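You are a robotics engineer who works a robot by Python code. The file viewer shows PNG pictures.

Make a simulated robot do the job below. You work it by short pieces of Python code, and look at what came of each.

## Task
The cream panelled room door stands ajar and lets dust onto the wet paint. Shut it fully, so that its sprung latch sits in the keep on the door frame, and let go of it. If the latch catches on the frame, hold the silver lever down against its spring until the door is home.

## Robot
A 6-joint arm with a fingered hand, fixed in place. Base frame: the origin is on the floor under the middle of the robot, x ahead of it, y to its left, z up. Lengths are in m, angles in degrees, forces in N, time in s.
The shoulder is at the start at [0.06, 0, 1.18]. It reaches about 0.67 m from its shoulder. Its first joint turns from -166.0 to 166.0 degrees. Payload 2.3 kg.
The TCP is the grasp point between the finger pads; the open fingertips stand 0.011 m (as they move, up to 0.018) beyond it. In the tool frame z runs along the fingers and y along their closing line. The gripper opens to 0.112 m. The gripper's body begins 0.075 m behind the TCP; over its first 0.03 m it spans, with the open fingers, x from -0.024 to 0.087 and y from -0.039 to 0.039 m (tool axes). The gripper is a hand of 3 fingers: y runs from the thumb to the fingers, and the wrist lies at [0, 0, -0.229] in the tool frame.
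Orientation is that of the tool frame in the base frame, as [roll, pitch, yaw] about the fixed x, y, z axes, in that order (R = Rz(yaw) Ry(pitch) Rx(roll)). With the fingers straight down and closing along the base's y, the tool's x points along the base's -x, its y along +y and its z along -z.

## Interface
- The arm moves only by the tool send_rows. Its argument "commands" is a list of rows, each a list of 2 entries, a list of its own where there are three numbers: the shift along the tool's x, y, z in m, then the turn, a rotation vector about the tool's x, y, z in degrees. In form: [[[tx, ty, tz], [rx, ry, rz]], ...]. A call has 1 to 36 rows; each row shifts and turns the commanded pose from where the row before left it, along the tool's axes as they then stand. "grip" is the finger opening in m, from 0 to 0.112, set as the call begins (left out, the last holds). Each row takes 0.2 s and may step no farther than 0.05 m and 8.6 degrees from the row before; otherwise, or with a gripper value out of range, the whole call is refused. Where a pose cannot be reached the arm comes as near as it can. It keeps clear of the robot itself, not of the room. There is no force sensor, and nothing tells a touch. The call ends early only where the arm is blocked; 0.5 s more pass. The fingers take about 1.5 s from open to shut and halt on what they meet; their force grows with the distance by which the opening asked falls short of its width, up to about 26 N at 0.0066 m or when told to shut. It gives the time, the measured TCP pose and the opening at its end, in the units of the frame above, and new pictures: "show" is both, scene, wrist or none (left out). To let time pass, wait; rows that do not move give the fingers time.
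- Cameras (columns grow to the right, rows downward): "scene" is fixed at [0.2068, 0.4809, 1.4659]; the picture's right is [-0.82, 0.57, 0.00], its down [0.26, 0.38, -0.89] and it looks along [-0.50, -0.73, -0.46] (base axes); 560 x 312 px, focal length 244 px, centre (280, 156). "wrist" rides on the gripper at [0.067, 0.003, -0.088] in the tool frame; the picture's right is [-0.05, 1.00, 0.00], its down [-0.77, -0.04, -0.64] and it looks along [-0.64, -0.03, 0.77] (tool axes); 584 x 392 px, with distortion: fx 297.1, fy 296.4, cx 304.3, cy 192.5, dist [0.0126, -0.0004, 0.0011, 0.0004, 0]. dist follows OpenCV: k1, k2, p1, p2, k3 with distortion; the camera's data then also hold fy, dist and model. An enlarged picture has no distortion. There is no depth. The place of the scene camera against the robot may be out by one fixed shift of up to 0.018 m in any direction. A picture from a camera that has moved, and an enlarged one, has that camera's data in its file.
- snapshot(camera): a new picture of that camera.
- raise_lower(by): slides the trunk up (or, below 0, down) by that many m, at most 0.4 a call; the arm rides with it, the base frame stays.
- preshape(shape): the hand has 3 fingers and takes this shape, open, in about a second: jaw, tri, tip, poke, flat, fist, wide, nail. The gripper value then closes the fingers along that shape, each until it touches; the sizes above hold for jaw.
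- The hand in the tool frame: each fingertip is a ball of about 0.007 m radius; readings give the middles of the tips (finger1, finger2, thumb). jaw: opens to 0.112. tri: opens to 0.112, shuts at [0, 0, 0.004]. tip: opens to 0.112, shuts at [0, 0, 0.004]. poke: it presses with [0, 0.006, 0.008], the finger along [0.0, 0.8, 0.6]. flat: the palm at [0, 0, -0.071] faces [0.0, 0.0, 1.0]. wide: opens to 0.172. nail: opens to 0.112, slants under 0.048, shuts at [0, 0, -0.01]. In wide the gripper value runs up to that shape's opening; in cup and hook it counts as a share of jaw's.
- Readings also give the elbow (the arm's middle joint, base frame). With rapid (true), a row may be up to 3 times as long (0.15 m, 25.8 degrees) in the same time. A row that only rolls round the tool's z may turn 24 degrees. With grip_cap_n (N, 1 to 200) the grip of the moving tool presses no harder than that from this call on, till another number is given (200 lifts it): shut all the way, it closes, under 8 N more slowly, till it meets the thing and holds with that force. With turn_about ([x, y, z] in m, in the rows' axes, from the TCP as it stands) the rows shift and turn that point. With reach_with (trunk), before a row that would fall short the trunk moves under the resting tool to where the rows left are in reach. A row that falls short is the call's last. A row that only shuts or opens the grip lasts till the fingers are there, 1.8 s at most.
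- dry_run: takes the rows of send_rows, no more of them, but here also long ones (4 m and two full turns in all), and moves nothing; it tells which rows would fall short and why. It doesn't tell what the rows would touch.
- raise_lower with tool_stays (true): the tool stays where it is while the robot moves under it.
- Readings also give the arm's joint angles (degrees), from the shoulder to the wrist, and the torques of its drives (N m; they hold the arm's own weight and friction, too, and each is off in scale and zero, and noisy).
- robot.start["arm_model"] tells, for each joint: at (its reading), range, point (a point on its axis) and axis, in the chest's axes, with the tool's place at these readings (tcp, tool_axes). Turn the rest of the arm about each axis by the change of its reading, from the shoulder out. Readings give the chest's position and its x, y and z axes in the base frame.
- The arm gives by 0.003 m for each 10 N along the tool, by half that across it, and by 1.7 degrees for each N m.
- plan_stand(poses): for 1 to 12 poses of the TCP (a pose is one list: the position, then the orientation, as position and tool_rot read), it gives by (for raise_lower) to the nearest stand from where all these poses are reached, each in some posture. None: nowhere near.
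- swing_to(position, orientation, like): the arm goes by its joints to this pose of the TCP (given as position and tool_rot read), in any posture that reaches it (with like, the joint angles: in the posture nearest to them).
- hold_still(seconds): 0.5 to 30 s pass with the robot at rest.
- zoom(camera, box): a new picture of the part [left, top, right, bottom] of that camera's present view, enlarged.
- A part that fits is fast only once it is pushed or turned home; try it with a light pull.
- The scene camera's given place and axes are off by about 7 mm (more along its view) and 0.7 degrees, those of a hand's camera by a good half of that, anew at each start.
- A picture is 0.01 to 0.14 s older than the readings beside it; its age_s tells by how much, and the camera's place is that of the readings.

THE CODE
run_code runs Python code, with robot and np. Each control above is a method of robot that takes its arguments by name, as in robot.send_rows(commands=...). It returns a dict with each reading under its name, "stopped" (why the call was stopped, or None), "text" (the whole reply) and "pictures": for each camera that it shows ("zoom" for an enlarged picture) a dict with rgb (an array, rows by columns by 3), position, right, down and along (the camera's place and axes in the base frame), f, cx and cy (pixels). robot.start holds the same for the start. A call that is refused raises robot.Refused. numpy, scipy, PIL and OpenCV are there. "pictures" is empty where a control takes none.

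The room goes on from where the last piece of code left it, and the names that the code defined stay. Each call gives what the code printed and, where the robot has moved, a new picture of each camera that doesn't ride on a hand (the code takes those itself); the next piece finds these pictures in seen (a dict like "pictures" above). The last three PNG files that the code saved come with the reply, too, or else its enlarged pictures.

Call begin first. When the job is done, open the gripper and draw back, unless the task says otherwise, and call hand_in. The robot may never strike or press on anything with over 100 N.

Request:
begin()

```text
The code runs in /workdir/runs/start0.
clock: 0.0
position: [0.2261, -0.1838, 1.2025]
tool_rot: [-180.0, 0.2, 180.0]
opening: 0.1118
shape: jaw
fingertips: [[0.0097, 0.0619, 0.0049], [-0.0095, 0.0616, 0.0049], [-0.0008, -0.0632, 0.0033]]
joint angles: [48.1, 1.9, 0.0, 89.8, -34.0, 107.1, -172.1]
joint torques: [0.15, -3.58, 0.04, -2.64, -0.04, 0.0, 0.03]
elbow: [0.0847, -0.0272, 1.405]
trunk travel left (down, up): [-0.535, 0.055]
chest position: [-0.0015, -0.0001, 1.1801]
chest axes: [[1.0, 0.0, 0.0009], [0.0, 1.0, -0.0007], [-0.0009, 0.0007, 1.0]]
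at 0 s; pictures: scene
```

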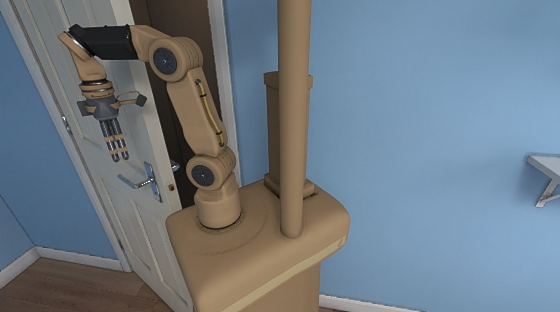

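```python
from PIL import Image
import json
print({k:v for k,v in robot.start.items() if k not in('pictures',)})
def save(p,name,s=1):
    im=Image.fromarray(p['rgb'])
    if s!=1: im=im.resize((int(im.width*s),int(im.height*s)),Image.LANCZOS)
    im.save(name)
r=robot.snapshot(camera='wrist'); pw=r['pictures']['wrist']; print({k:v for k,v in pw.items() if k!='rgb'}); save(pw,'w.png',2)
r=robot.snapshot(camera='scene'); ps=r['pictures']['scene']; print({k:v for k,v in ps.items() if k!='rgb'}); save(ps,'s.png',2.5)
r=robot.zoom(camera='scene',box=[100,130,220,230]); pz=r['pictures']['zoom']; print({k:v for k,v in pz.items() if k!='rgb'}); save(pz,'z.png')
```

```text
{'stopped': None, 'text': 'clock: 0.0\nposition: [0.2261, -0.1838, 1.2025]\ntool_rot: [-180.0, 0.2, 180.0]\nopening: 0.1118\nshape: jaw\nfingertips: [[0.0097, 0.0619, 0.0049], [-0.0095, 0.0616, 0.0049], [-0.0008, -0.0632, 0.0033]]\njoint angles: [48.1, 1.9, 0.0, 89.8, -34.0, 107.1, -172.1]\njoint torques: [0.15, -3.58, 0.04, -2.64, -0.04, 0.0, 0.03]\nelbow: [0.0847, -0.0272, 1.405]\ntrunk travel left (down, up): [-0.535, 0.055]\nchest position: [-0.0015, -0.0001, 1.1801]\nchest axes: [[1.0, 0.0, 0.0009], [0.0, 1.0, -0.0007], [-0.0009, 0.0007, 1.0]]', 'clock': 0.0, 'position': [0.2261, -0.1838, 1.2025], 'tool_rot': [-180.0, 0.2, 180.0], 'opening': 0.1118, 'shape': 'jaw', 'fingertips': [[0.0097, 0.0619, 0.0049], [-0.0095, 0.0616, 0.0049], [-0.0008, -0.0632, 0.0033]], 'joint angles': [48.1, 1.9, 0.0, 89.8, -34.0, 107.1, -172.1], 'joint torques': [0.15, -3.58, 0.04, -2.64, -0.04, 0.0, 0.03], 'elbow': [0.0847, -0.0272, 1.405], 'trunk travel left (down, up)': [-0.535, 0.055], 'chest position': [-0.0015, -0.0001, 1.1801], 'chest axes': [[1.0, 0.0, 0.0009], [0.0, 1.0, -0.0007], [-0.0009, 0.0007, 1.0]], 'arm_model':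 {'at': [48.08, 1.92, 0.0, 89.75, -34.04, 107.09, -172.12], 'range': [[-164.0, 164.0], [-84.0, 118.0], [0.0, 0.0], [2.0, 147.0], [-164.0, 164.0], [-164.0, 164.0], [-172.0, 172.0]], 'point': [[0.0609, -0.0007, -0.1412], [0.061, -0.0008, 0.0001], [0.0626, -0.0025, 0.0686], [0.0864, -0.0289, 0.2277], [0.1321, -0.0799, 0.2556], [0.228, -0.1867, 0.2513], [0.228, -0.1866, 0.1813]], 'axis': [[-0.0009, 0.0007, -1.0], [0.7441, 0.6681, -0.0002], [0.0, 0.0, 0.0], [0.7441, 0.6681, -0.0002], [0.6678, -0.7437, -0.0303], [0.858, 0.1182, -0.4998], [0.0003, 0.0008, -1.0]], 'slides': [False, False, False, False, False, False, False], 'tcp': [0.2281, -0.1865, 0.0225], 'tool_axes': [[-1.0, 0.001, -0.0003], [0.001, 1.0, 0.0008], [0.0003, 0.0008, -1.0]]}}
{'position': array([ 0.158 , -0.1823,  1.2917]), 'right': array([ 0.0476,  0.9989, -0.0015]), 'down': array([ 0.7701, -0.0358,  0.637 ]), 'along': array([ 0.6361, -0.0316, -0.7709]), 'f': 297.1, 'cx': 304.3, 'cy': 192.5, 'fy': 296.4, 'dist': array([ 0.0126, -0.0004,  0.0011,  0.0004,  0.    ]), 'model': 'radial', 'age_s': 0.039}
{'position': array([0.2068, 0.4809, 1.4659]), 'right': array([-0.8218,  0.5698,  0.    ]), 'down': array([ 0.2645,  0.3814, -0.8858]), 'along': array([-0.5047, -0.7279, -0.4641]), 'f': 244.0, 'cx': 280.0, 'cy': 156.0, 'age_s': 0.107}
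{'position': array([0.2068, 0.4809, 1.4659]), 'right': array([-0.8218,  0.5698,  0.    ]), 'down': array([ 0.2645,  0.3814, -0.8858]), 'along': array([-0.5047, -0.7279, -0.4641]), 'f': 761.4, 'cx': 654.4, 'cy': 81.1, 'age_s': 0.107}
at 0 s; pictures: w.png, s.png, z.png
```

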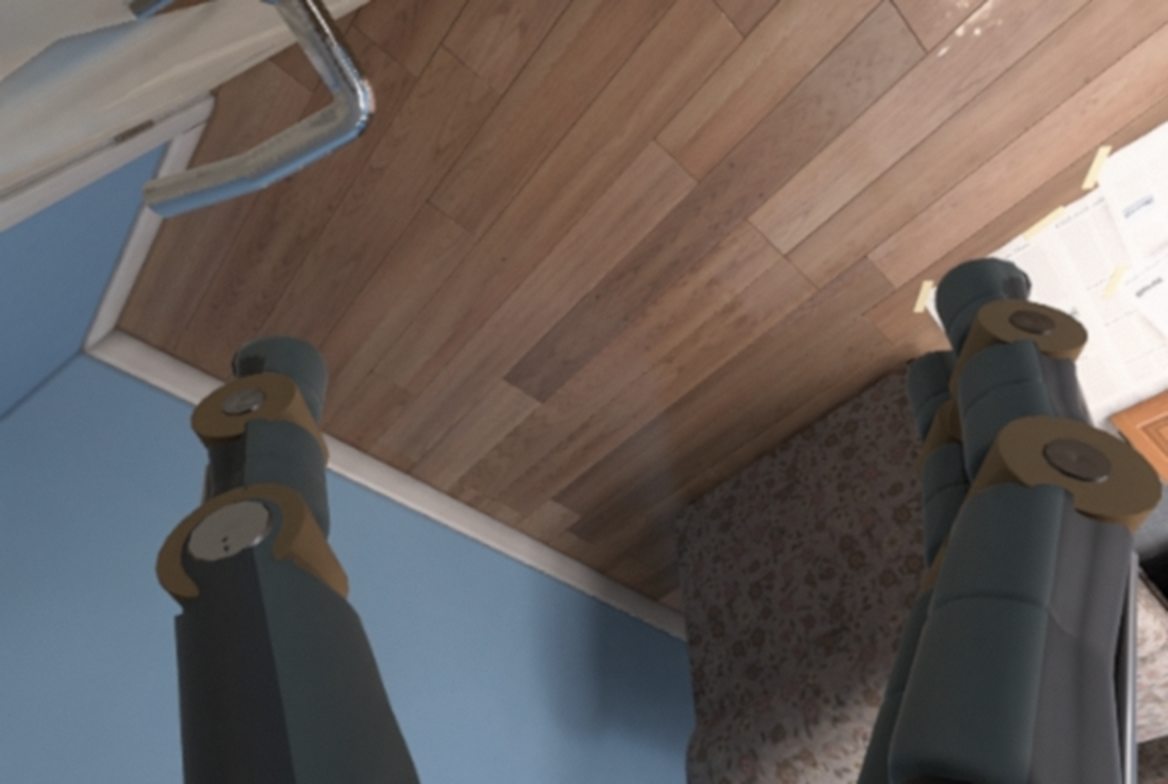

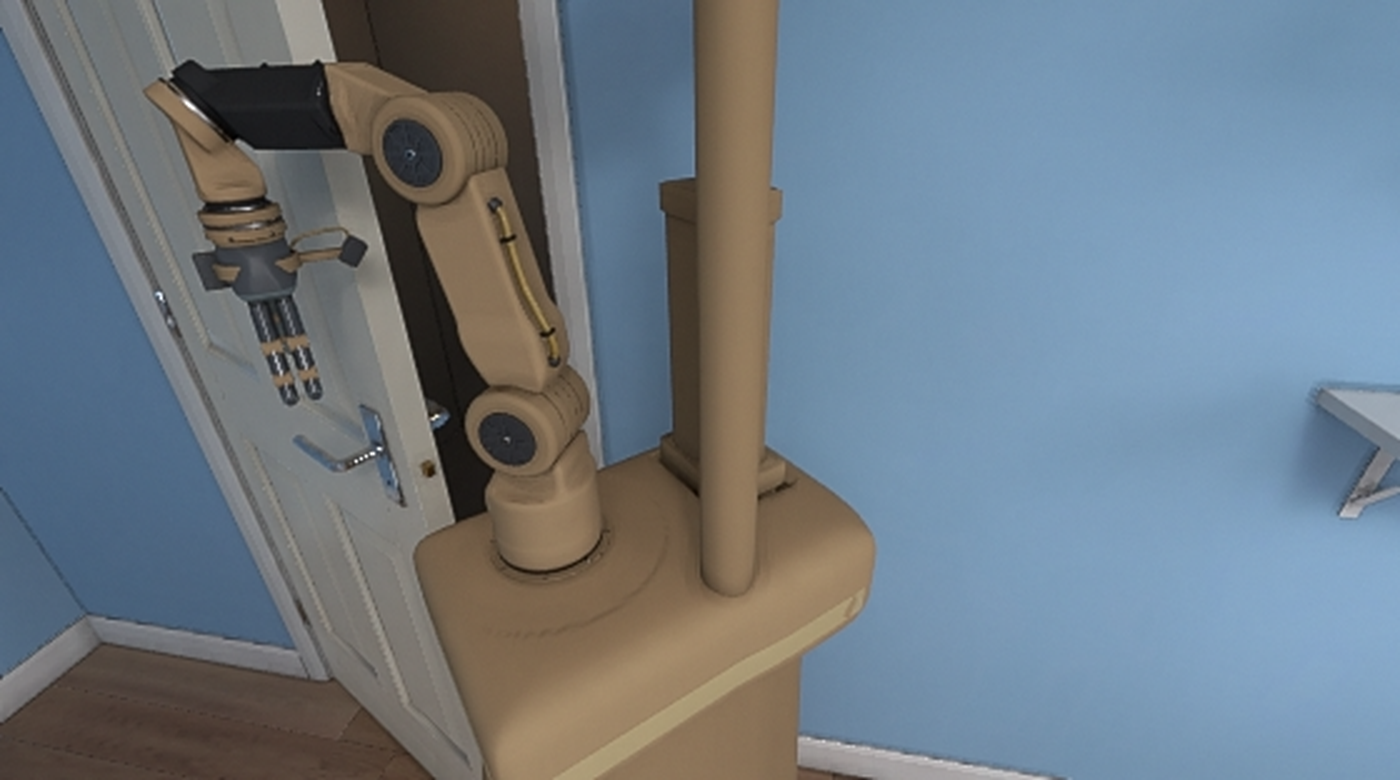

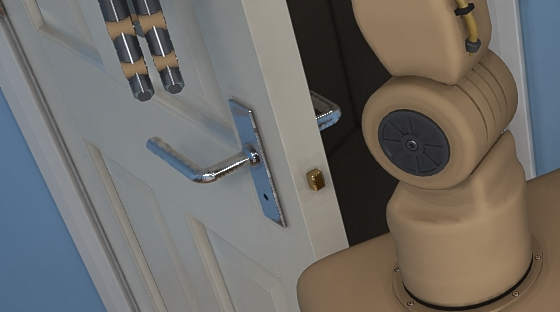

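```python
import cv2
from scipy.spatial.transform import Rotation as Rot
np.set_printoptions(precision=4,suppress=True)
def ray(p,u,v):
    if 'dist' in p and p.get('dist') is not None:
        K=np.array([[p['f'],0,p['cx']],[0,p.get('fy',p['f']),p['cy']],[0,0,1]])
        x,y=cv2.undistortPoints(np.array([[[u,v]]],float),K,np.array(p['dist']))[0,0]
    else:
        x=(u-p['cx'])/p['f']; y=(v-p['cy'])/p['f']
    d=np.array(p['along'])+x*np.array(p['right'])+y*np.array(p['down'])
    return np.array(p['position']),d/np.linalg.norm(d)
def tri(rs):
    A=np.zeros((3,3));b=np.zeros(3)
    for o,d in rs:
        M=np.eye(3)-np.outer(d,d);A+=M;b+=M@o
    X=np.linalg.solve(A,b)
    return X,[round(float(np.linalg.norm(np.cross(X-o,d))),4) for o,d in rs]
def onz(r,z):
    o,d=r; return o+d*(z-o[2])/d[2]
def proj(p,X):
    v=np.array(X)-p['position']; z=v@p['along']; x=v@p['right']/z; y=v@p['down']/z
    if p.get('dist') is not None:
        k1,k2,p1,p2,k3=p['dist']; r2=x*x+y*y; s=1+k1*r2+k2*r2*r2
        x,y=x*s+2*p1*x*y+p2*(r2+2*x*x), y*s+p1*(r2+2*y*y)+2*p2*x*y
    return np.array([p['cx']+p['f']*x,p['cy']+p.get('fy',p['f'])*y])
print('bend',tri([ray(pw,358/2,105/2),ray(pz,200,177)]))
print('tip',tri([ray(pw,152/2,198/2),ray(pz,152,142)]))
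for n,(u,v) in dict(corner=(100,645),hingefoot=(328,680),wallR1=(800,765),wallR2=(900,780),doorfoot=(415,778),wl=(0,722),arch=(308,678)).items():
    print(n,onz(ray(ps,u/2.5,v/2.5),0))
for n,(u,v) in dict(corner=(118,328),archfoot=(212,122),w2=(685,640)).items():
    print(n,onz(ray(pw,u/2,v/2),0))
```

```text
bend (array([ 0.2204, -0.2882,  1.0315]), [0.0008, 0.0008])
tip (array([ 0.2546, -0.3935,  1.0301]), [0.0, 0.0])
corner [ 0.9345 -1.5024  0.    ]
hingefoot [ 0.4092 -0.9996  0.    ]
wallR1 [-0.4862 -0.1005  0.    ]
wallR2 [-0.6539  0.0581  0.    ]
doorfoot [ 0.2746 -0.5912  0.    ]
wl [ 1.1089 -1.3382  0.    ]
arch [ 0.4532 -1.0376  0.    ]
corner [ 0.971 -1.499  0.   ]
archfoot [ 0.483  -1.0161  0.    ]
w2 [2.6785 0.0276 0.    ]
at 0 s; pictures: none, as the robot has not moved
```

```python
for n,(u,v) in dict(spindle=(255,158),latch=(316,180),back=(338,114),bend=(200,177),tip=(152,142)).items():
    print(n,onz(ray(pz,u,v),1.031))
z1=robot.zoom(camera='scene',box=[110,140,200,210])['pictures']['zoom']; save(z1,'z1.png',2)
z2=robot.zoom(camera='scene',box=[40,100,200,312])['pictures']['zoom']; save(z2,'z2.png',2)
z3=robot.zoom(camera='scene',box=[80,0,280,200])['pictures']['zoom']; save(z3,'z3.png',2)
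```

```text
spindle [ 0.17   -0.2955  1.031 ]
latch [ 0.1279 -0.2187  1.031 ]
back [ 0.0754 -0.3399  1.031 ]
bend [ 0.2212 -0.2896  1.031 ]
tip [ 0.2545 -0.3917  1.031 ]
at 0 s; pictures: z1.png, z2.png, z3.png
```

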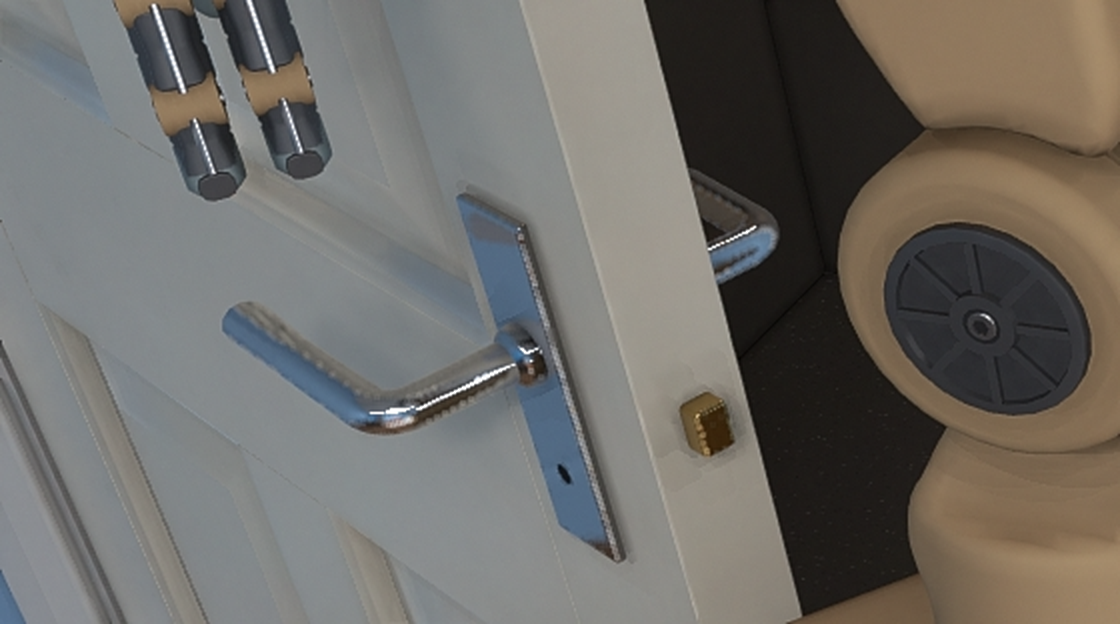

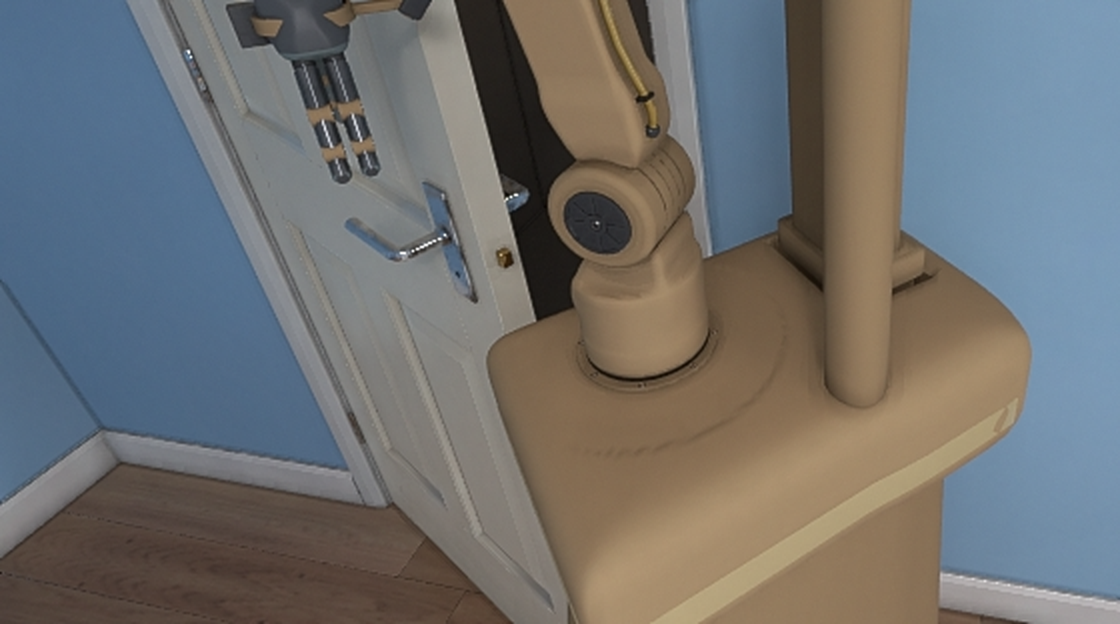

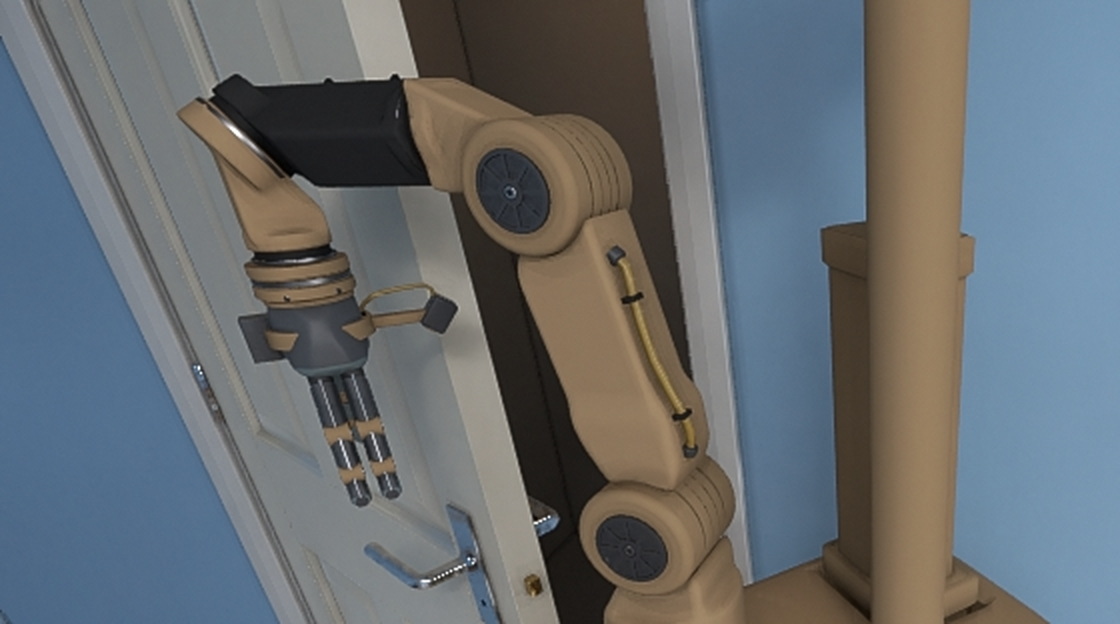

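```python
from scipy.optimize import least_squares
AM=robot.start['arm_model']
at=np.array(AM['at']); rng=np.array(AM['range']); PT=np.array(AM['point']); AX=np.array(AM['axis'])
chest=np.array(robot.start['chest position'])
R0=np.array(AM['tool_axes']).T
def fk(q,ch=None):
    ch=chest if ch is None else ch
    R=np.eye(3);t=np.zeros(3);pts=[]
    for i in range(7):
        pts.append(R@PT[i]+t+ch)
        if i==2: continue
        a=AX[i]/np.linalg.norm(AX[i]); Ri=Rot.from_rotvec(a*np.radians(q[i]-at[i])).as_matrix()
        t=t+R@(PT[i]-Ri@PT[i]); R=R@Ri
    return R@np.array(AM['tcp'])+t+ch, R@R0, np.array(pts)
idx=[0,1,3,4,5,6]
def ik(p,R,q0,ch=None):
    def f(x):
        q=np.zeros(7);q[idx]=x
        pp,RR,_=fk(q,ch)
        return np.r_[(pp-p)*5,Rot.from_matrix(R.T@RR).as_rotvec()]
    x0=np.clip(np.array(q0,float)[idx],rng[idx,0]+1e-3,rng[idx,1]-1e-3)
    s=least_squares(f,x0,bounds=(rng[idx,0],rng[idx,1]),x_scale=30)
    q=np.zeros(7);q[idx]=s.x
    return q,np.linalg.norm(s.fun)
def allik(p,R,ch=None,n=25):
    out=[];rs=np.random.RandomState(0)
    for k in range(n):
        q0=rs.uniform(rng[:,0],rng[:,1]); 
        q,e=ik(p,R,q0,ch)
        if e<3e-3 and not any(np.abs(q-o).max()<2 for o in out): out.append(q)
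    return out
def RE(e): return Rot.from_euler('xyz',e,degrees=True).as_matrix()
def ER(R): return Rot.from_matrix(R).as_euler('xyz',degrees=True)
def Rax(a,d): a=np.array(a,float); return Rot.from_rotvec(a/np.linalg.norm(a)*np.radians(d)).as_matrix()
UP=np.array([0,0,1.])
H=np.array([0.41,-0.99,0])
def en(a): 
    e=np.array([np.cos(np.radians(a)),np.sin(np.radians(a)),0]); return e,np.array([e[1],-e[0],0])
def gripR(a,pitch,yaw=0,flip=False):
    e,n=en(a)
    z=-n*np.cos(np.radians(pitch))-UP*np.sin(np.radians(pitch)); x=-e if not flip else e
    y=np.cross(z,x); R=np.c_[x,y,z]
    return R@Rax([0,1,0],yaw)
e0,n0=en(108); G0=np.array([0.238,-0.342,1.031]); ge=(G0-H)@e0; gn=(G0-H)@n0; print(ge,gn)
for a,pitch,yaw in [(108,60,0),(108,45,0),(108,45,-20),(108,45,20),(120,0,0),(127,0,0),(135,0,0),(127,30,0),(135,30,0),(135,45,0)]:
  e,n=en(a); p=H+ge*e+gn*n+UP*1.031
  for flip in (False,True):
    print(a,pitch,yaw,flip,p,[np.round(q).tolist() for q in allik(p,gripR(a,pitch,yaw,flip),n=14) if q[0]>0])
```

```text
0.6694355455917504 0.036661291552199424
108 60 0 False [ 0.238 -0.342  1.031] [[47.0, 59.0, 0.0, 51.0, -59.0, 102.0, 90.0]]
108 60 0 True [ 0.238 -0.342  1.031] [[47.0, 59.0, 0.0, 52.0, -59.0, 102.0, -90.0]]
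108 45 0 False [ 0.238 -0.342  1.031] [[41.0, 76.0, 0.0, 26.0, -84.0, 127.0, 75.0], [41.0, 86.0, 0.0, 5.0, -164.0, -144.0, -10.0]]
108 45 0 True [ 0.238 -0.342  1.031] [[41.0, 76.0, 0.0, 27.0, -84.0, 127.0, -104.0], [41.0, 86.0, 0.0, 4.0, -164.0, -144.0, 170.0]]
108 45 -20 False [ 0.238 -0.342  1.031] []
108 45 -20 True [ 0.238 -0.342  1.031] [[36.0, 50.0, 0.0, 82.0, -76.0, 81.0, -56.0], [36.0, 50.0, 0.0, 82.0, 150.0, -81.0, 170.0]]
108 45 20 False [ 0.238 -0.342  1.031] [[36.0, 50.0, 0.0, 82.0, -76.0, 81.0, 124.0], [36.0, 50.0, 0.0, 82.0, 150.0, -81.0, -10.0]]
108 45 20 True [ 0.238 -0.342  1.031] []
120 0 0 False [ 0.107  -0.3919  1.031 ] [[48.0, 79.0, 0.0, 68.0, -120.0, 119.0, 108.0], [48.0, 79.0, 0.0, 68.0, 140.0, -119.0, 8.0]]
120 0 0 True [ 0.107  -0.3919  1.031 ] [[48.0, 79.0, 0.0, 68.0, -120.0, 119.0, -72.0], [48.0, 79.0, 0.0, 68.0, 140.0, -119.0, -172.0]]
127 0 0 False [ 0.0364 -0.4333  1.031 ] [[62.0, 74.0, 0.0, 84.0, -131.0, 105.0, 125.0], [62.0, 74.0, 0.0, 84.0, 115.0, -105.0, 11.0]]
127 0 0 True [ 0.0364 -0.4333  1.031 ] [[62.0, 74.0, 0.0, 84.0, -131.0, 105.0, -55.0], [62.0, 74.0, 0.0, 84.0, 115.0, -105.0, -169.0]]
135 0 0 False [-0.0374 -0.4907  1.031 ] [[79.0, 74.0, 0.0, 84.0, -150.0, 93.0, 134.0], [79.0, 74.0, 0.0, 84.0, 86.0, -93.0, 9.0]]
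135 0 0 True [-0.0374 -0.4907  1.031 ] [[79.0, 74.0, 0.0, 84.0, -150.0, 93.0, -46.0], [79.0, 74.0, 0.0, 85.0, 86.0, -93.0, -171.0]]
127 30 0 False [ 0.0364 -0.4333  1.031 ] [[67.0, 51.0, 0.0, 94.0, -101.0, 68.0, 121.0], [67.0, 51.0, 0.0, 94.0, 117.0, -68.0, -22.0]]
127 30 0 True [ 0.0364 -0.4333  1.031 ] [[67.0, 51.0, 0.0, 95.0, -101.0, 68.0, -59.0], [67.0, 51.0, 0.0, 95.0, 117.0, -68.0, 158.0]]
135 30 0 False [-0.0374 -0.4907  1.031 ] [[83.0, 53.0, 0.0, 90.0, -113.0, 51.0, 123.0], [83.0, 53.0, 0.0, 90.0, 94.0, -51.0, -30.0]]
135 30 0 True [-0.0374 -0.4907  1.031 ] [[83.0, 53.0, 0.0, 90.0, -113.0, 51.0, -57.0], [83.0, 53.0, 0.0, 90.0, 94.0, -51.0, 150.0]]
135 45 0 False [-0.0374 -0.4907  1.031 ] [[87.0, 50.0, 0.0, 80.0, -76.0, 41.0, 88.0], [87.0, 50.0, 0.0, 80.0, 125.0, -41.0, -71.0]]
135 45 0 True [-0.0374 -0.4907  1.031 ] [[87.0, 50.0, 0.0, 80.0, -76.0, 41.0, -92.0], [87.0, 50.0, 0.0, 80.0, 125.0, -41.0, 109.0]]
at 0 s; pictures: none, as the robot has not moved
```

```python
class S: pass
st=S(); st.p=np.array(robot.start['position']); st.R=RE(robot.start['tool_rot']); st.r=robot.start
def rows_for(poses,p=None,R=None):
    p=st.p if p is None else p; R=st.R if R is None else R
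    rows=[]
    for p1,R1 in poses:
        rows.append([(R.T@(p1-p)).tolist(),np.degrees(Rot.from_matrix(R.T@R1).as_rotvec()).tolist()]); p,R=p1,R1
    return rows
def interp(p1,R1,ds=0.02,da=6,p0=None,R0_=None):
    p0=st.p if p0 is None else p0; Ra=st.R if R0_ is None else R0_
    p1=np.array(p1,float); rv=Rot.from_matrix(Ra.T@R1).as_rotvec()
    n=int(max(1,np.ceil(np.linalg.norm(p1-p0)/ds),np.ceil(np.degrees(np.linalg.norm(rv))/da)))
    return [(p0+(p1-p0)*k/n,Ra@Rot.from_rotvec(rv*k/n).as_matrix()) for k in range(1,n+1)]
def report(r):
    p=np.array(r['position']);R=RE(r['tool_rot'])
    print('t',r['clock'],'pos',p,'err mm',np.round((p-st.p)*1000,1),'rot err(tool)',np.round(np.degrees(Rot.from_matrix(st.R.T@R).as_rotvec()),1),'open',r['opening'],'stopped',r['stopped'])
    print('   q',r['joint angles'],'tau',r['joint torques'])
def run(poses,**kw):
    for i in range(0,len(poses),36):
        ch=poses[i:i+36]
        r=robot.send_rows(commands=rows_for(ch),**kw)
        st.p,st.R=ch[-1]; st.r=r; report(r)
        if r['stopped']:
            print(r['text']); st.p=np.array(r['position']); st.R=RE(r['tool_rot']); break
    return r
def go(p,R,ds=0.02,da=6,**kw): return run(interp(p,R,ds,da),**kw)
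def check(poses,q=None):
    q=np.array(st.r['joint angles']) if q is None else q
    ch=np.array(st.r['chest position']); qs=[];worst=0
    for p,R in poses:
        q,e=ik(p,R,q,ch); qs.append(q); worst=max(worst,e)
    qs=np.array(qs); print('ik worst',round(worst,4),'end',np.round(q),'min',np.round(qs.min(0)),'max',np.round(qs.max(0)),'maxstep',np.round(np.abs(np.diff(qs,axis=0)).max(),1) if len(qs)>1 else 0)
    return qs
def wrist(name=None,s=2):
    p=robot.snapshot(camera='wrist')['pictures']['wrist']
    if name: save(p,name,s)
    return p
def Rdown(xang):
    x=np.array([np.cos(np.radians(xang)),np.sin(np.radians(xang)),0]);z=-UP
    return np.c_[x,np.cross(z,x),z]
go([0.32,-0.13,1.2],st.R)
Rv=Rax([0,0,1],-12)@Rax([1,0,0],-20)@Rdown(90)
P=interp([0.32,-0.15,1.18],Rv); check(P); print(Rv)
print(robot.dry_run(commands=rows_for(P))['text'])
```

```text
t 2.3 pos [ 0.3213 -0.1323  1.2006] err mm [ 1.3 -2.3  0.6] rot err(tool) [ 0.1 -0.  -0. ] open 0.1118 stopped None
   q [26.7, 13.5, 0.0, 75.4, -35.9, 110.8, -152.6] tau [0.46, -4.62, 0.06, -2.49, 0.06, -0.04, 0.01]
ik worst 0.0 end [ 15.  11.   0.  88. -50.  96. -29.] min [  15.    6.    0.   79.  -50.   92. -145.] max [ 26.  11.   0.  91. -34. 107. -29.] maxstep 7.2
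[[ 0.1954  0.9781 -0.0711]
 [ 0.9192 -0.2079 -0.3345]
 [-0.342   0.     -0.9397]]
every row is in reach
fingertips at the last pose, as now bent (base frame): [[0.383, -0.157, 1.171], [0.379, -0.175, 1.178], [0.259, -0.14, 1.176]]
at 2 s; pictures: scene
```

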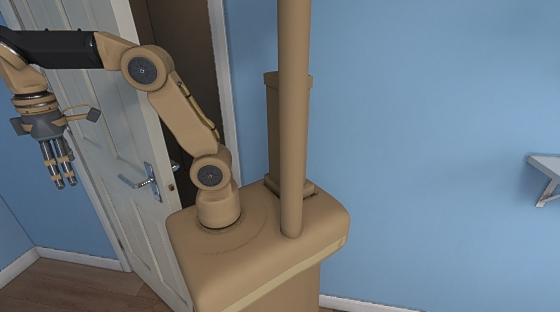

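```python
run(P); v1=wrist('v1.png')
Rv2=Rax([0,0,1],-40)@Rax([1,0,0],-25)@Rdown(90)
P=interp([0.33,-0.22,1.14],Rv2); check(P); run(P); v2=wrist('v2.png')
```

```text
t 6.3 pos [ 0.3211 -0.1511  1.1788] err mm [ 1.1 -1.1 -1.2] rot err(tool) [ 0.3 -0.2  0. ] open 0.1118 stopped None
   q [15.1, 11.7, 0.0, 87.5, -49.7, 96.5, -29.1] tau [0.01, -4.63, 0.09, -2.49, -0.22, -0.17, 0.02]
ik worst 0.0 end [ 24.  33.   0.  67. -57. 106. -14.] min [ 17.  15.   0.  67. -57.  97. -25.] max [ 24.  33.   0.  86. -51. 106. -14.] maxstep 5.9
t 7.9 pos [ 0.3316 -0.2224  1.1396] err mm [ 1.6 -2.4 -0.4] rot err(tool) [ 0.2 -0.2  0.2] open 0.1118 stopped None
   q [23.9, 34.1, 0.0, 65.8, -58.0, 106.6, -15.0] tau [-0.33, -6.58, 0.04, -2.5, -0.21, -0.05, 0.05]
at 8 s; pictures: scene, v1.png, v2.png
```

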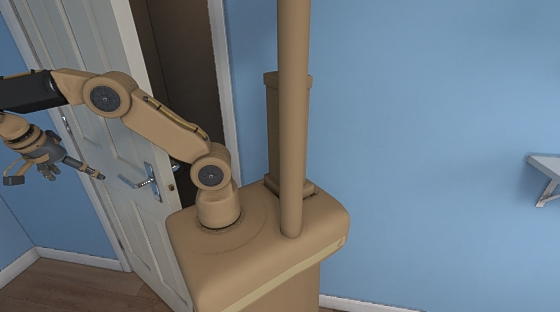

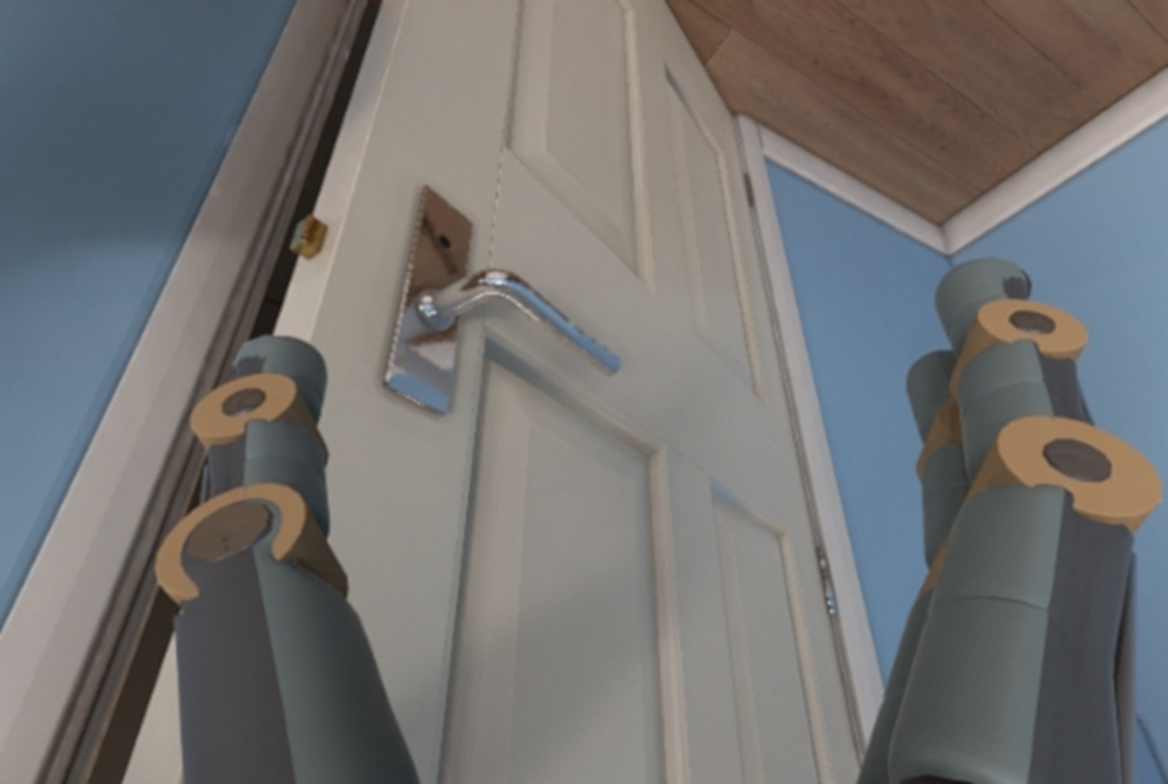

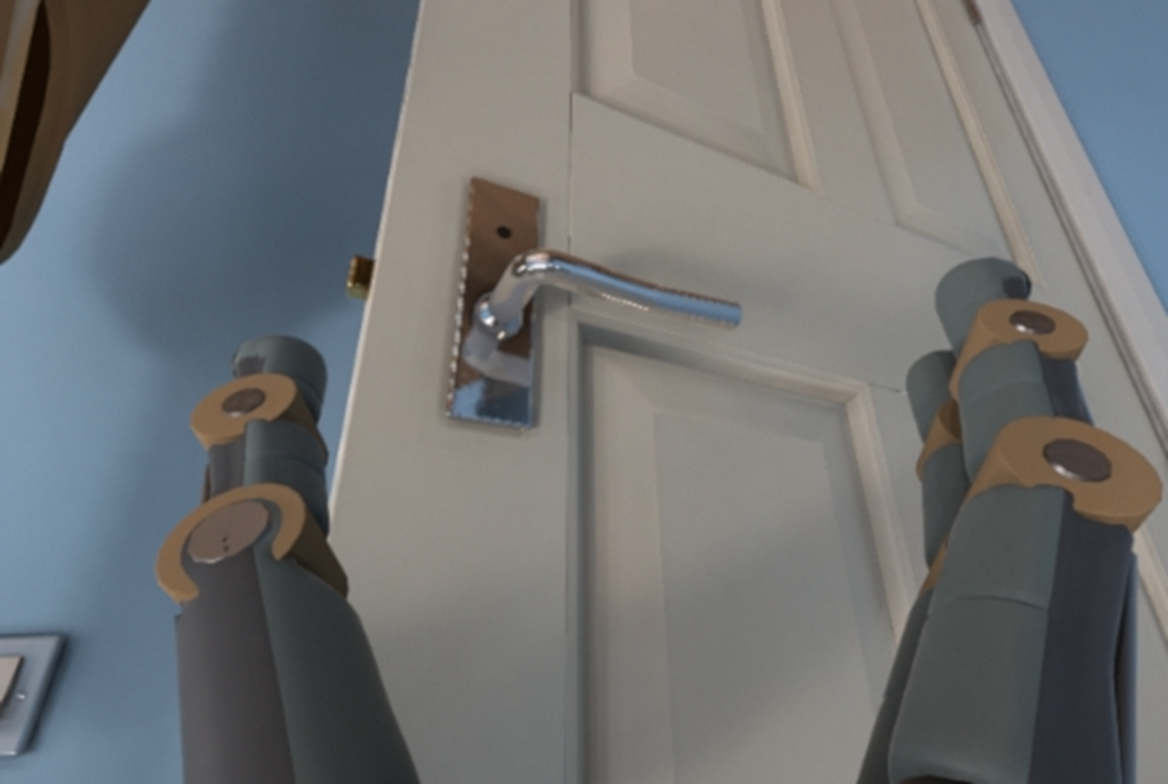

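```python
def r2(p,u,v,s=2): return ray(p,(u+.5)/s-.5,(v+.5)/s-.5)
F=dict(bf=[(427,186),(473,177),(618,560)],bh=[(471,223),(539,198),(560,522)],tf=[(385,384),(447,417),(520,228)],th=[(443,414),(531,427),(459,197)],key=[(445,241),(504,232),(565,473)],tip=[(617,365),(738,315),(235,316)],latch=[(308,237),(360,277),(708,424)],base=[(430,310),(497,314),(522,352)],bend=[(495,282),(540,265),(382,415)])
for k,v in F.items():
    print(k,tri([r2(v1,*v[0]),r2(v2,*v[1])]),tri([r2(v1,*v[0]),r2(v2,*v[1]),r2(z1,*v[2])]))
print('tip',tri([r2(v1,617,365),r2(v2,738,315),r2(pw,150,198)]))
print('hmid',tri([r2(v1,826,580),r2(z2,199,75)]))
print('hlow',tri([r2(v1,750,190),r2(z2,356,428),r2(pw,134,131),r2(v2,972,10)]))
print('foot',onz(r2(v1,735,116),0),onz(r2(v1,665,0),0),onz(r2(v1,940,224),0))
```

```text
bf (array([ 0.1689, -0.2878,  0.9354]), [0.0003, 0.0003]) (array([ 0.1649, -0.291 ,  0.9347]), [0.0031, 0.0033, 0.0062])
bh (array([ 0.1789, -0.3289,  0.9302]), [0.0004, 0.0004]) (array([ 0.1782, -0.3292,  0.9339]), [0.0028, 0.0037, 0.0065])
tf (array([ 0.168 , -0.2877,  1.0837]), [0.0004, 0.0004]) (array([ 0.1637, -0.2917,  1.0828]), [0.0026, 0.0014, 0.0035])
th (array([ 0.1765, -0.3319,  1.0795]), [0.0001, 0.0001]) (array([ 0.1767, -0.3322,  1.0812]), [0.0015, 0.0018, 0.0032])
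key (array([ 0.1756, -0.307 ,  0.9672]), [0.0, 0.0]) (array([ 0.1724, -0.31  ,  0.9673]), [0.0031, 0.0029, 0.0059])
tip (array([ 0.2642, -0.4014,  1.0191]), [0.0001, 0.0001]) (array([ 0.2596, -0.4112,  1.0159]), [0.0037, 0.003, 0.0063])
latch (array([ 0.1274, -0.2522,  1.0027]), [0.0002, 0.0002]) (array([ 0.1257, -0.2537,  1.0043]), [0.0024, 0.0028, 0.0052])
base (array([ 0.1717, -0.3093,  1.0196]), [0.0004, 0.0004]) (array([ 0.1734, -0.308 ,  1.0241]), [0.0022, 0.0031, 0.0051])
bend (array([ 0.2181, -0.2989,  1.017 ]), [0.0003, 0.0003]) (array([ 0.2209, -0.2956,  1.0231]), [0.002, 0.0028, 0.0043])
tip (array([ 0.2611, -0.4083,  1.014 ]), [0.0014, 0.0007, 0.001])
hmid (array([ 0.4322, -1.1058,  1.0284]), [0.0041, 0.0041])
hlow (array([ 0.4182, -0.9793,  0.2662]), [0.0069, 0.0161, 0.0055, 0.0061])
foot [ 0.4231 -0.9903  0.    ] [ 0.3093 -0.6974  0.    ] [ 0.9599 -1.4934  0.    ]
at 8 s; pictures: none, as the robot has not moved
```

```python
zz=robot.zoom(camera='wrist',box=[160,80,390,225])['pictures']['zoom']; save(zz,'zz.png',2)
H=np.array([0.425,-0.99,0])
G0=np.array([0.238,-0.350,1.016]); a0=107
e0,n0=en(a0); ge=(G0-H)@e0; gn=(G0-H)@n0; print(ge,gn)
for dz in (0,-0.06):
 for pitch,yaw in [(45,10),(35,15),(30,20),(20,20),(15,25),(0,25),(0,20)]:
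  q=np.array([36,50,0,82,-76,81,124.]); out=[]
  for a,back,lev in [(107,0.06,0),(107,0,0),(120,0,0),(130,0,0),(130,0,35),(135,0,35)]:
    e,n=en(a); p=H+ge*e+gn*n+UP*1.016; R=gripR(a,pitch,yaw); p=p-R[:,2]*back
    sp=p+e*0.06; Q=Rax(n,lev); p=sp+Q@(p-sp); R=Q@R
    q,er=ik(p,R,q,chest+UP*dz); out.append((np.round(q[idx]).astype(int).tolist(),round(er,3)))
  print(dz,pitch,yaw,out)
```

```text
0.6667085525994945 0.008288901657463817
0 45 10 [([34, 65, 42, -80, 117, 90], np.float64(0.0)), ([40, 63, 57, -73, 98, 105], np.float64(0.0)), ([62, 44, 98, -83, 56, 123], np.float64(0.0)), ([83, 46, 95, -94, 34, 119], np.float64(0.0)), ([77, 71, 53, -76, 75, 53], np.float64(0.0)), ([84, 79, 34, -73, 72, 38], np.float64(0.0))]
0 35 15 [([29, 69, 44, -89, 119, 94], np.float64(0.0)), ([36, 67, 59, -84, 102, 108], np.float64(0.0)), ([58, 47, 105, -103, 62, 139], np.float64(0.0)), ([82, 47, 105, -131, 44, 149], np.float64(0.0)), ([76, 62, 76, -91, 60, 78], np.float64(0.0)), ([85, 66, 67, -91, 51, 71], np.float64(0.0))]
0 30 20 [([26, 68, 54, -91, 114, 103], np.float64(0.0)), ([33, 67, 65, -89, 100, 115], np.float64(0.0)), ([57, 48, 111, -116, 67, 149], np.float64(0.0)), ([83, 48, 110, -150, 53, 161], np.float64(0.0)), ([77, 58, 88, -104, 54, 94], np.float64(0.0)), ([87, 62, 79, -107, 43, 90], np.float64(0.0))]
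0 20 20 [([25, 83, 33, -108, 131, 84], np.float64(0.0)), ([32, 77, 54, -100, 113, 104], np.float64(0.0)), ([54, 56, 107, -122, 80, 147], np.float64(0.0)), ([80, 55, 110, -157, 71, 157], np.float64(0.0)), ([76, 60, 96, -125, 61, 108], np.float64(0.0)), ([87, 63, 88, -134, 51, 109], np.float64(0.0))]
0 15 25 [([22, 80, 47, -108, 125, 96], np.float64(0.0)), ([30, 77, 61, -105, 111, 110], np.float64(0.0)), ([54, 59, 111, -132, 87, 151], np.float64(0.0)), ([81, 58, 111, -164, 79, 157], np.float64(0.047)), ([79, 59, 103, -141, 62, 118], np.float64(0.0)), ([90, 62, 94, -152, 52, 120], np.float64(0.0))]
0 0 25 [([21, 104, 16, -135, 146, 64], np.float64(0.033)), ([29, 92, 42, -124, 130, 89], np.float64(0.0)), ([52, 72, 102, -141, 107, 140], np.float64(0.0)), ([76, 70, 101, -164, 97, 144], np.float64(0.121)), ([80, 66, 107, -164, 84, 119], np.float64(0.006)), ([89, 68, 94, -164, 69, 117], np.float64(0.104))]
0 0 20 [([22, 103, 16, -135, 148, 62], np.float64(0.106)), ([30, 104, 16, -132, 140, 67], np.float64(0.019)), ([51, 73, 96, -135, 106, 135], np.float64(0.0)), ([76, 71, 99, -164, 99, 143], np.float64(0.047)), ([78, 70, 102, -158, 87, 115], np.float64(0.0)), ([88, 71, 92, -164, 75, 115], np.float64(0.059))]
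-0.06 45 10 [([34, 64, 28, -93, 135, 68], np.float64(0.0)), ([40, 56, 55, -77, 107, 94], np.float64(0.0)), ([62, 34, 97, -77, 62, 108], np.float64(0.0)), ([83, 37, 93, -77, 37, 97], np.float64(0.0)), ([77, 62, 54, -76, 81, 45], np.float64(0.0)), ([84, 70, 38, -73, 76, 31], np.float64(0.0))]
-0.06 35 15 [([29, 63, 40, -97, 129, 80], np.float64(0.0)), ([36, 58, 59, -86, 108, 99], np.float64(0.0)), ([58, 36, 105, -96, 64, 125], np.float64(0.0)), ([82, 36, 105, -115, 39, 133], np.float64(0.0)), ([76, 52, 79, -86, 63, 68], np.float64(0.0)), ([85, 57, 70, -85, 53, 61], np.float64(0.0))]
-0.06 30 20 [([26, 60, 54, -96, 121, 92], np.float64(0.0)), ([33, 57, 67, -91, 105, 106], np.float64(0.0)), ([57, 36, 112, -108, 66, 137], np.float64(0.0)), ([83, 36, 112, -139, 45, 151], np.float64(0.0)), ([77, 48, 91, -96, 54, 82], np.float64(0.0)), ([87, 52, 82, -97, 43, 77], np.float64(0.0))]
-0.06 20 20 [([25, 72, 41, -111, 134, 79], np.float64(0.0)), ([32, 65, 60, -102, 116, 98], np.float64(0.0)), ([54, 43, 111, -117, 79, 138], np.float64(0.0)), ([80, 42, 114, -150, 63, 152], np.float64(0.0)), ([76, 48, 100, -118, 58, 99], np.float64(0.0)), ([87, 51, 92, -126, 47, 100], np.float64(0.0))]
-0.06 15 25 [([22, 68, 55, -110, 128, 90], np.float64(0.0)), ([30, 65, 68, -106, 114, 104], np.float64(0.0)), ([54, 45, 117, -129, 84, 144], np.float64(0.0)), ([82, 44, 118, -164, 72, 156], np.float64(0.008)), ([79, 46, 108, -133, 57, 111], np.float64(0.0)), ([90, 49, 99, -145, 46, 115], np.float64(0.0))]
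-0.06 0 25 [([22, 86, 38, -133, 146, 68], np.float64(0.0)), ([29, 76, 58, -123, 129, 90], np.float64(0.0)), ([52, 57, 112, -140, 105, 136], np.float64(0.0)), ([77, 55, 111, -164, 93, 143], np.float64(0.098)), ([81, 52, 115, -161, 78, 117], np.float64(0.0)), ([90, 54, 103, -164, 64, 117], np.float64(0.076))]
-0.06 0 20 [([23, 96, 16, -146, 157, 46], np.float64(0.046)), ([31, 103, 2, -145, 149, 46], np.float64(0.033)), ([51, 108, 2, -135, 121, 69], np.float64(0.413)), ([71, 112, 2, -135, 89, 94], np.float64(0.504)), ([70, 107, 2, -116, 87, 47], np.float64(0.509)), ([81, 107, 2, -114, 66, 55], np.float64(0.48))]
at 8 s; pictures: zz.png
```

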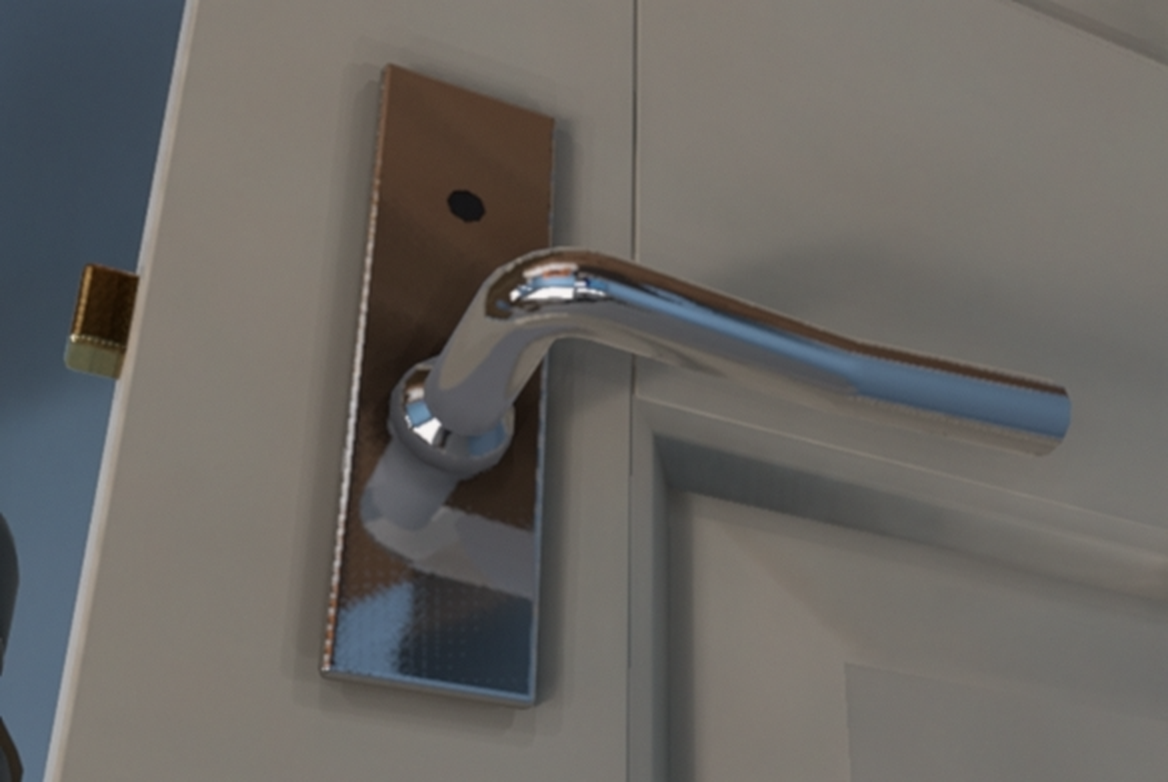

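```python
a0=110.5; e0,n0=en(a0)
Rg=gripR(a0,35,15)
pp=G0-Rg[:,2]*0.09+e0*0.02+UP*0.01
P=interp(pp,Rg); qs=check(P)
def doord(X,a=a0): 
    e,n=en(a); return (np.array(X)-H)@n
for p,R in P[::2]+[P[-1]]:
    print(np.round([doord(p+R@np.array(v)) for v in ([0,0.07,0.01],[0,-0.07,0.01],[0.087,0,-0.088],[0,0,-0.229])],3))
print(robot.dry_run(commands=rows_for(P))['text'])
```

```text
ik worst 0.0 end [ 24.  59.   0.  58. -87. 117.  99.] min [ 20.  31.   0.  58. -87.  94.  -6.] max [ 24.  59.   0.  81. -58. 117.  99.] maxstep 8.4
[0.203 0.144 0.283 0.265]
[0.186 0.148 0.283 0.266]
[0.169 0.152 0.282 0.269]
[0.151 0.156 0.278 0.273]
[0.134 0.159 0.272 0.278]
[0.118 0.161 0.263 0.284]
[0.104 0.161 0.252 0.29 ]
[0.091 0.16  0.239 0.295]
[0.081 0.157 0.224 0.299]
[0.072 0.152 0.208 0.301]
[0.072 0.152 0.208 0.301]
every row is in reach
fingertips at the last pose, as now bent (base frame): [[0.259, -0.309, 1.125], [0.248, -0.293, 1.122], [0.321, -0.276, 1.022]]
at 8 s; pictures: scene
```

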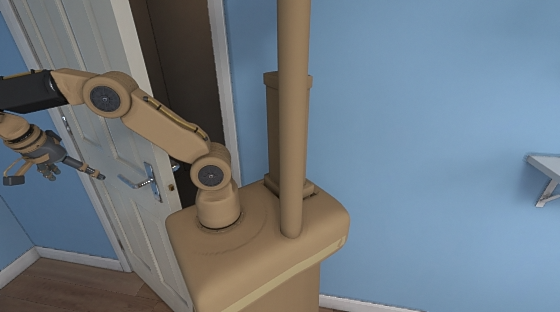

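```python
run(P[:10],grip=0.05); v3=wrist('v3.png')
run(P[10:]); v4=wrist('v4.png')
print(st.r['fingertips'])
```

```text
t 10.4 pos [ 0.3102 -0.2554  1.1069] err mm [ 1.5 -1.4  0.7] rot err(tool) [-0.  -0.1 -0.1] open 0.0484 stopped None
   q [20.5, 38.2, 0.0, 78.9, -71.9, 96.7, 59.8] tau [-0.32, -6.94, 0.08, -2.2, -0.48, 0.01, 0.0]
t 12.7 pos [ 0.2907 -0.2866  1.0751] err mm [ 1.2 -2.1 -0.8] rot err(tool) [-0.1 -0.3  0.3] open 0.0488 stopped None
   q [24.1, 60.4, 0.0, 55.5, -87.9, 118.4, 97.0] tau [0.31, -7.69, 0.04, -2.37, -0.55, -0.02, 0.0]
[[0.0095, 0.0307, 0.0041], [-0.0094, 0.0308, 0.0047], [-0.0004, -0.032, 0.0032]]
at 13 s; pictures: scene, v3.png, v4.png
```

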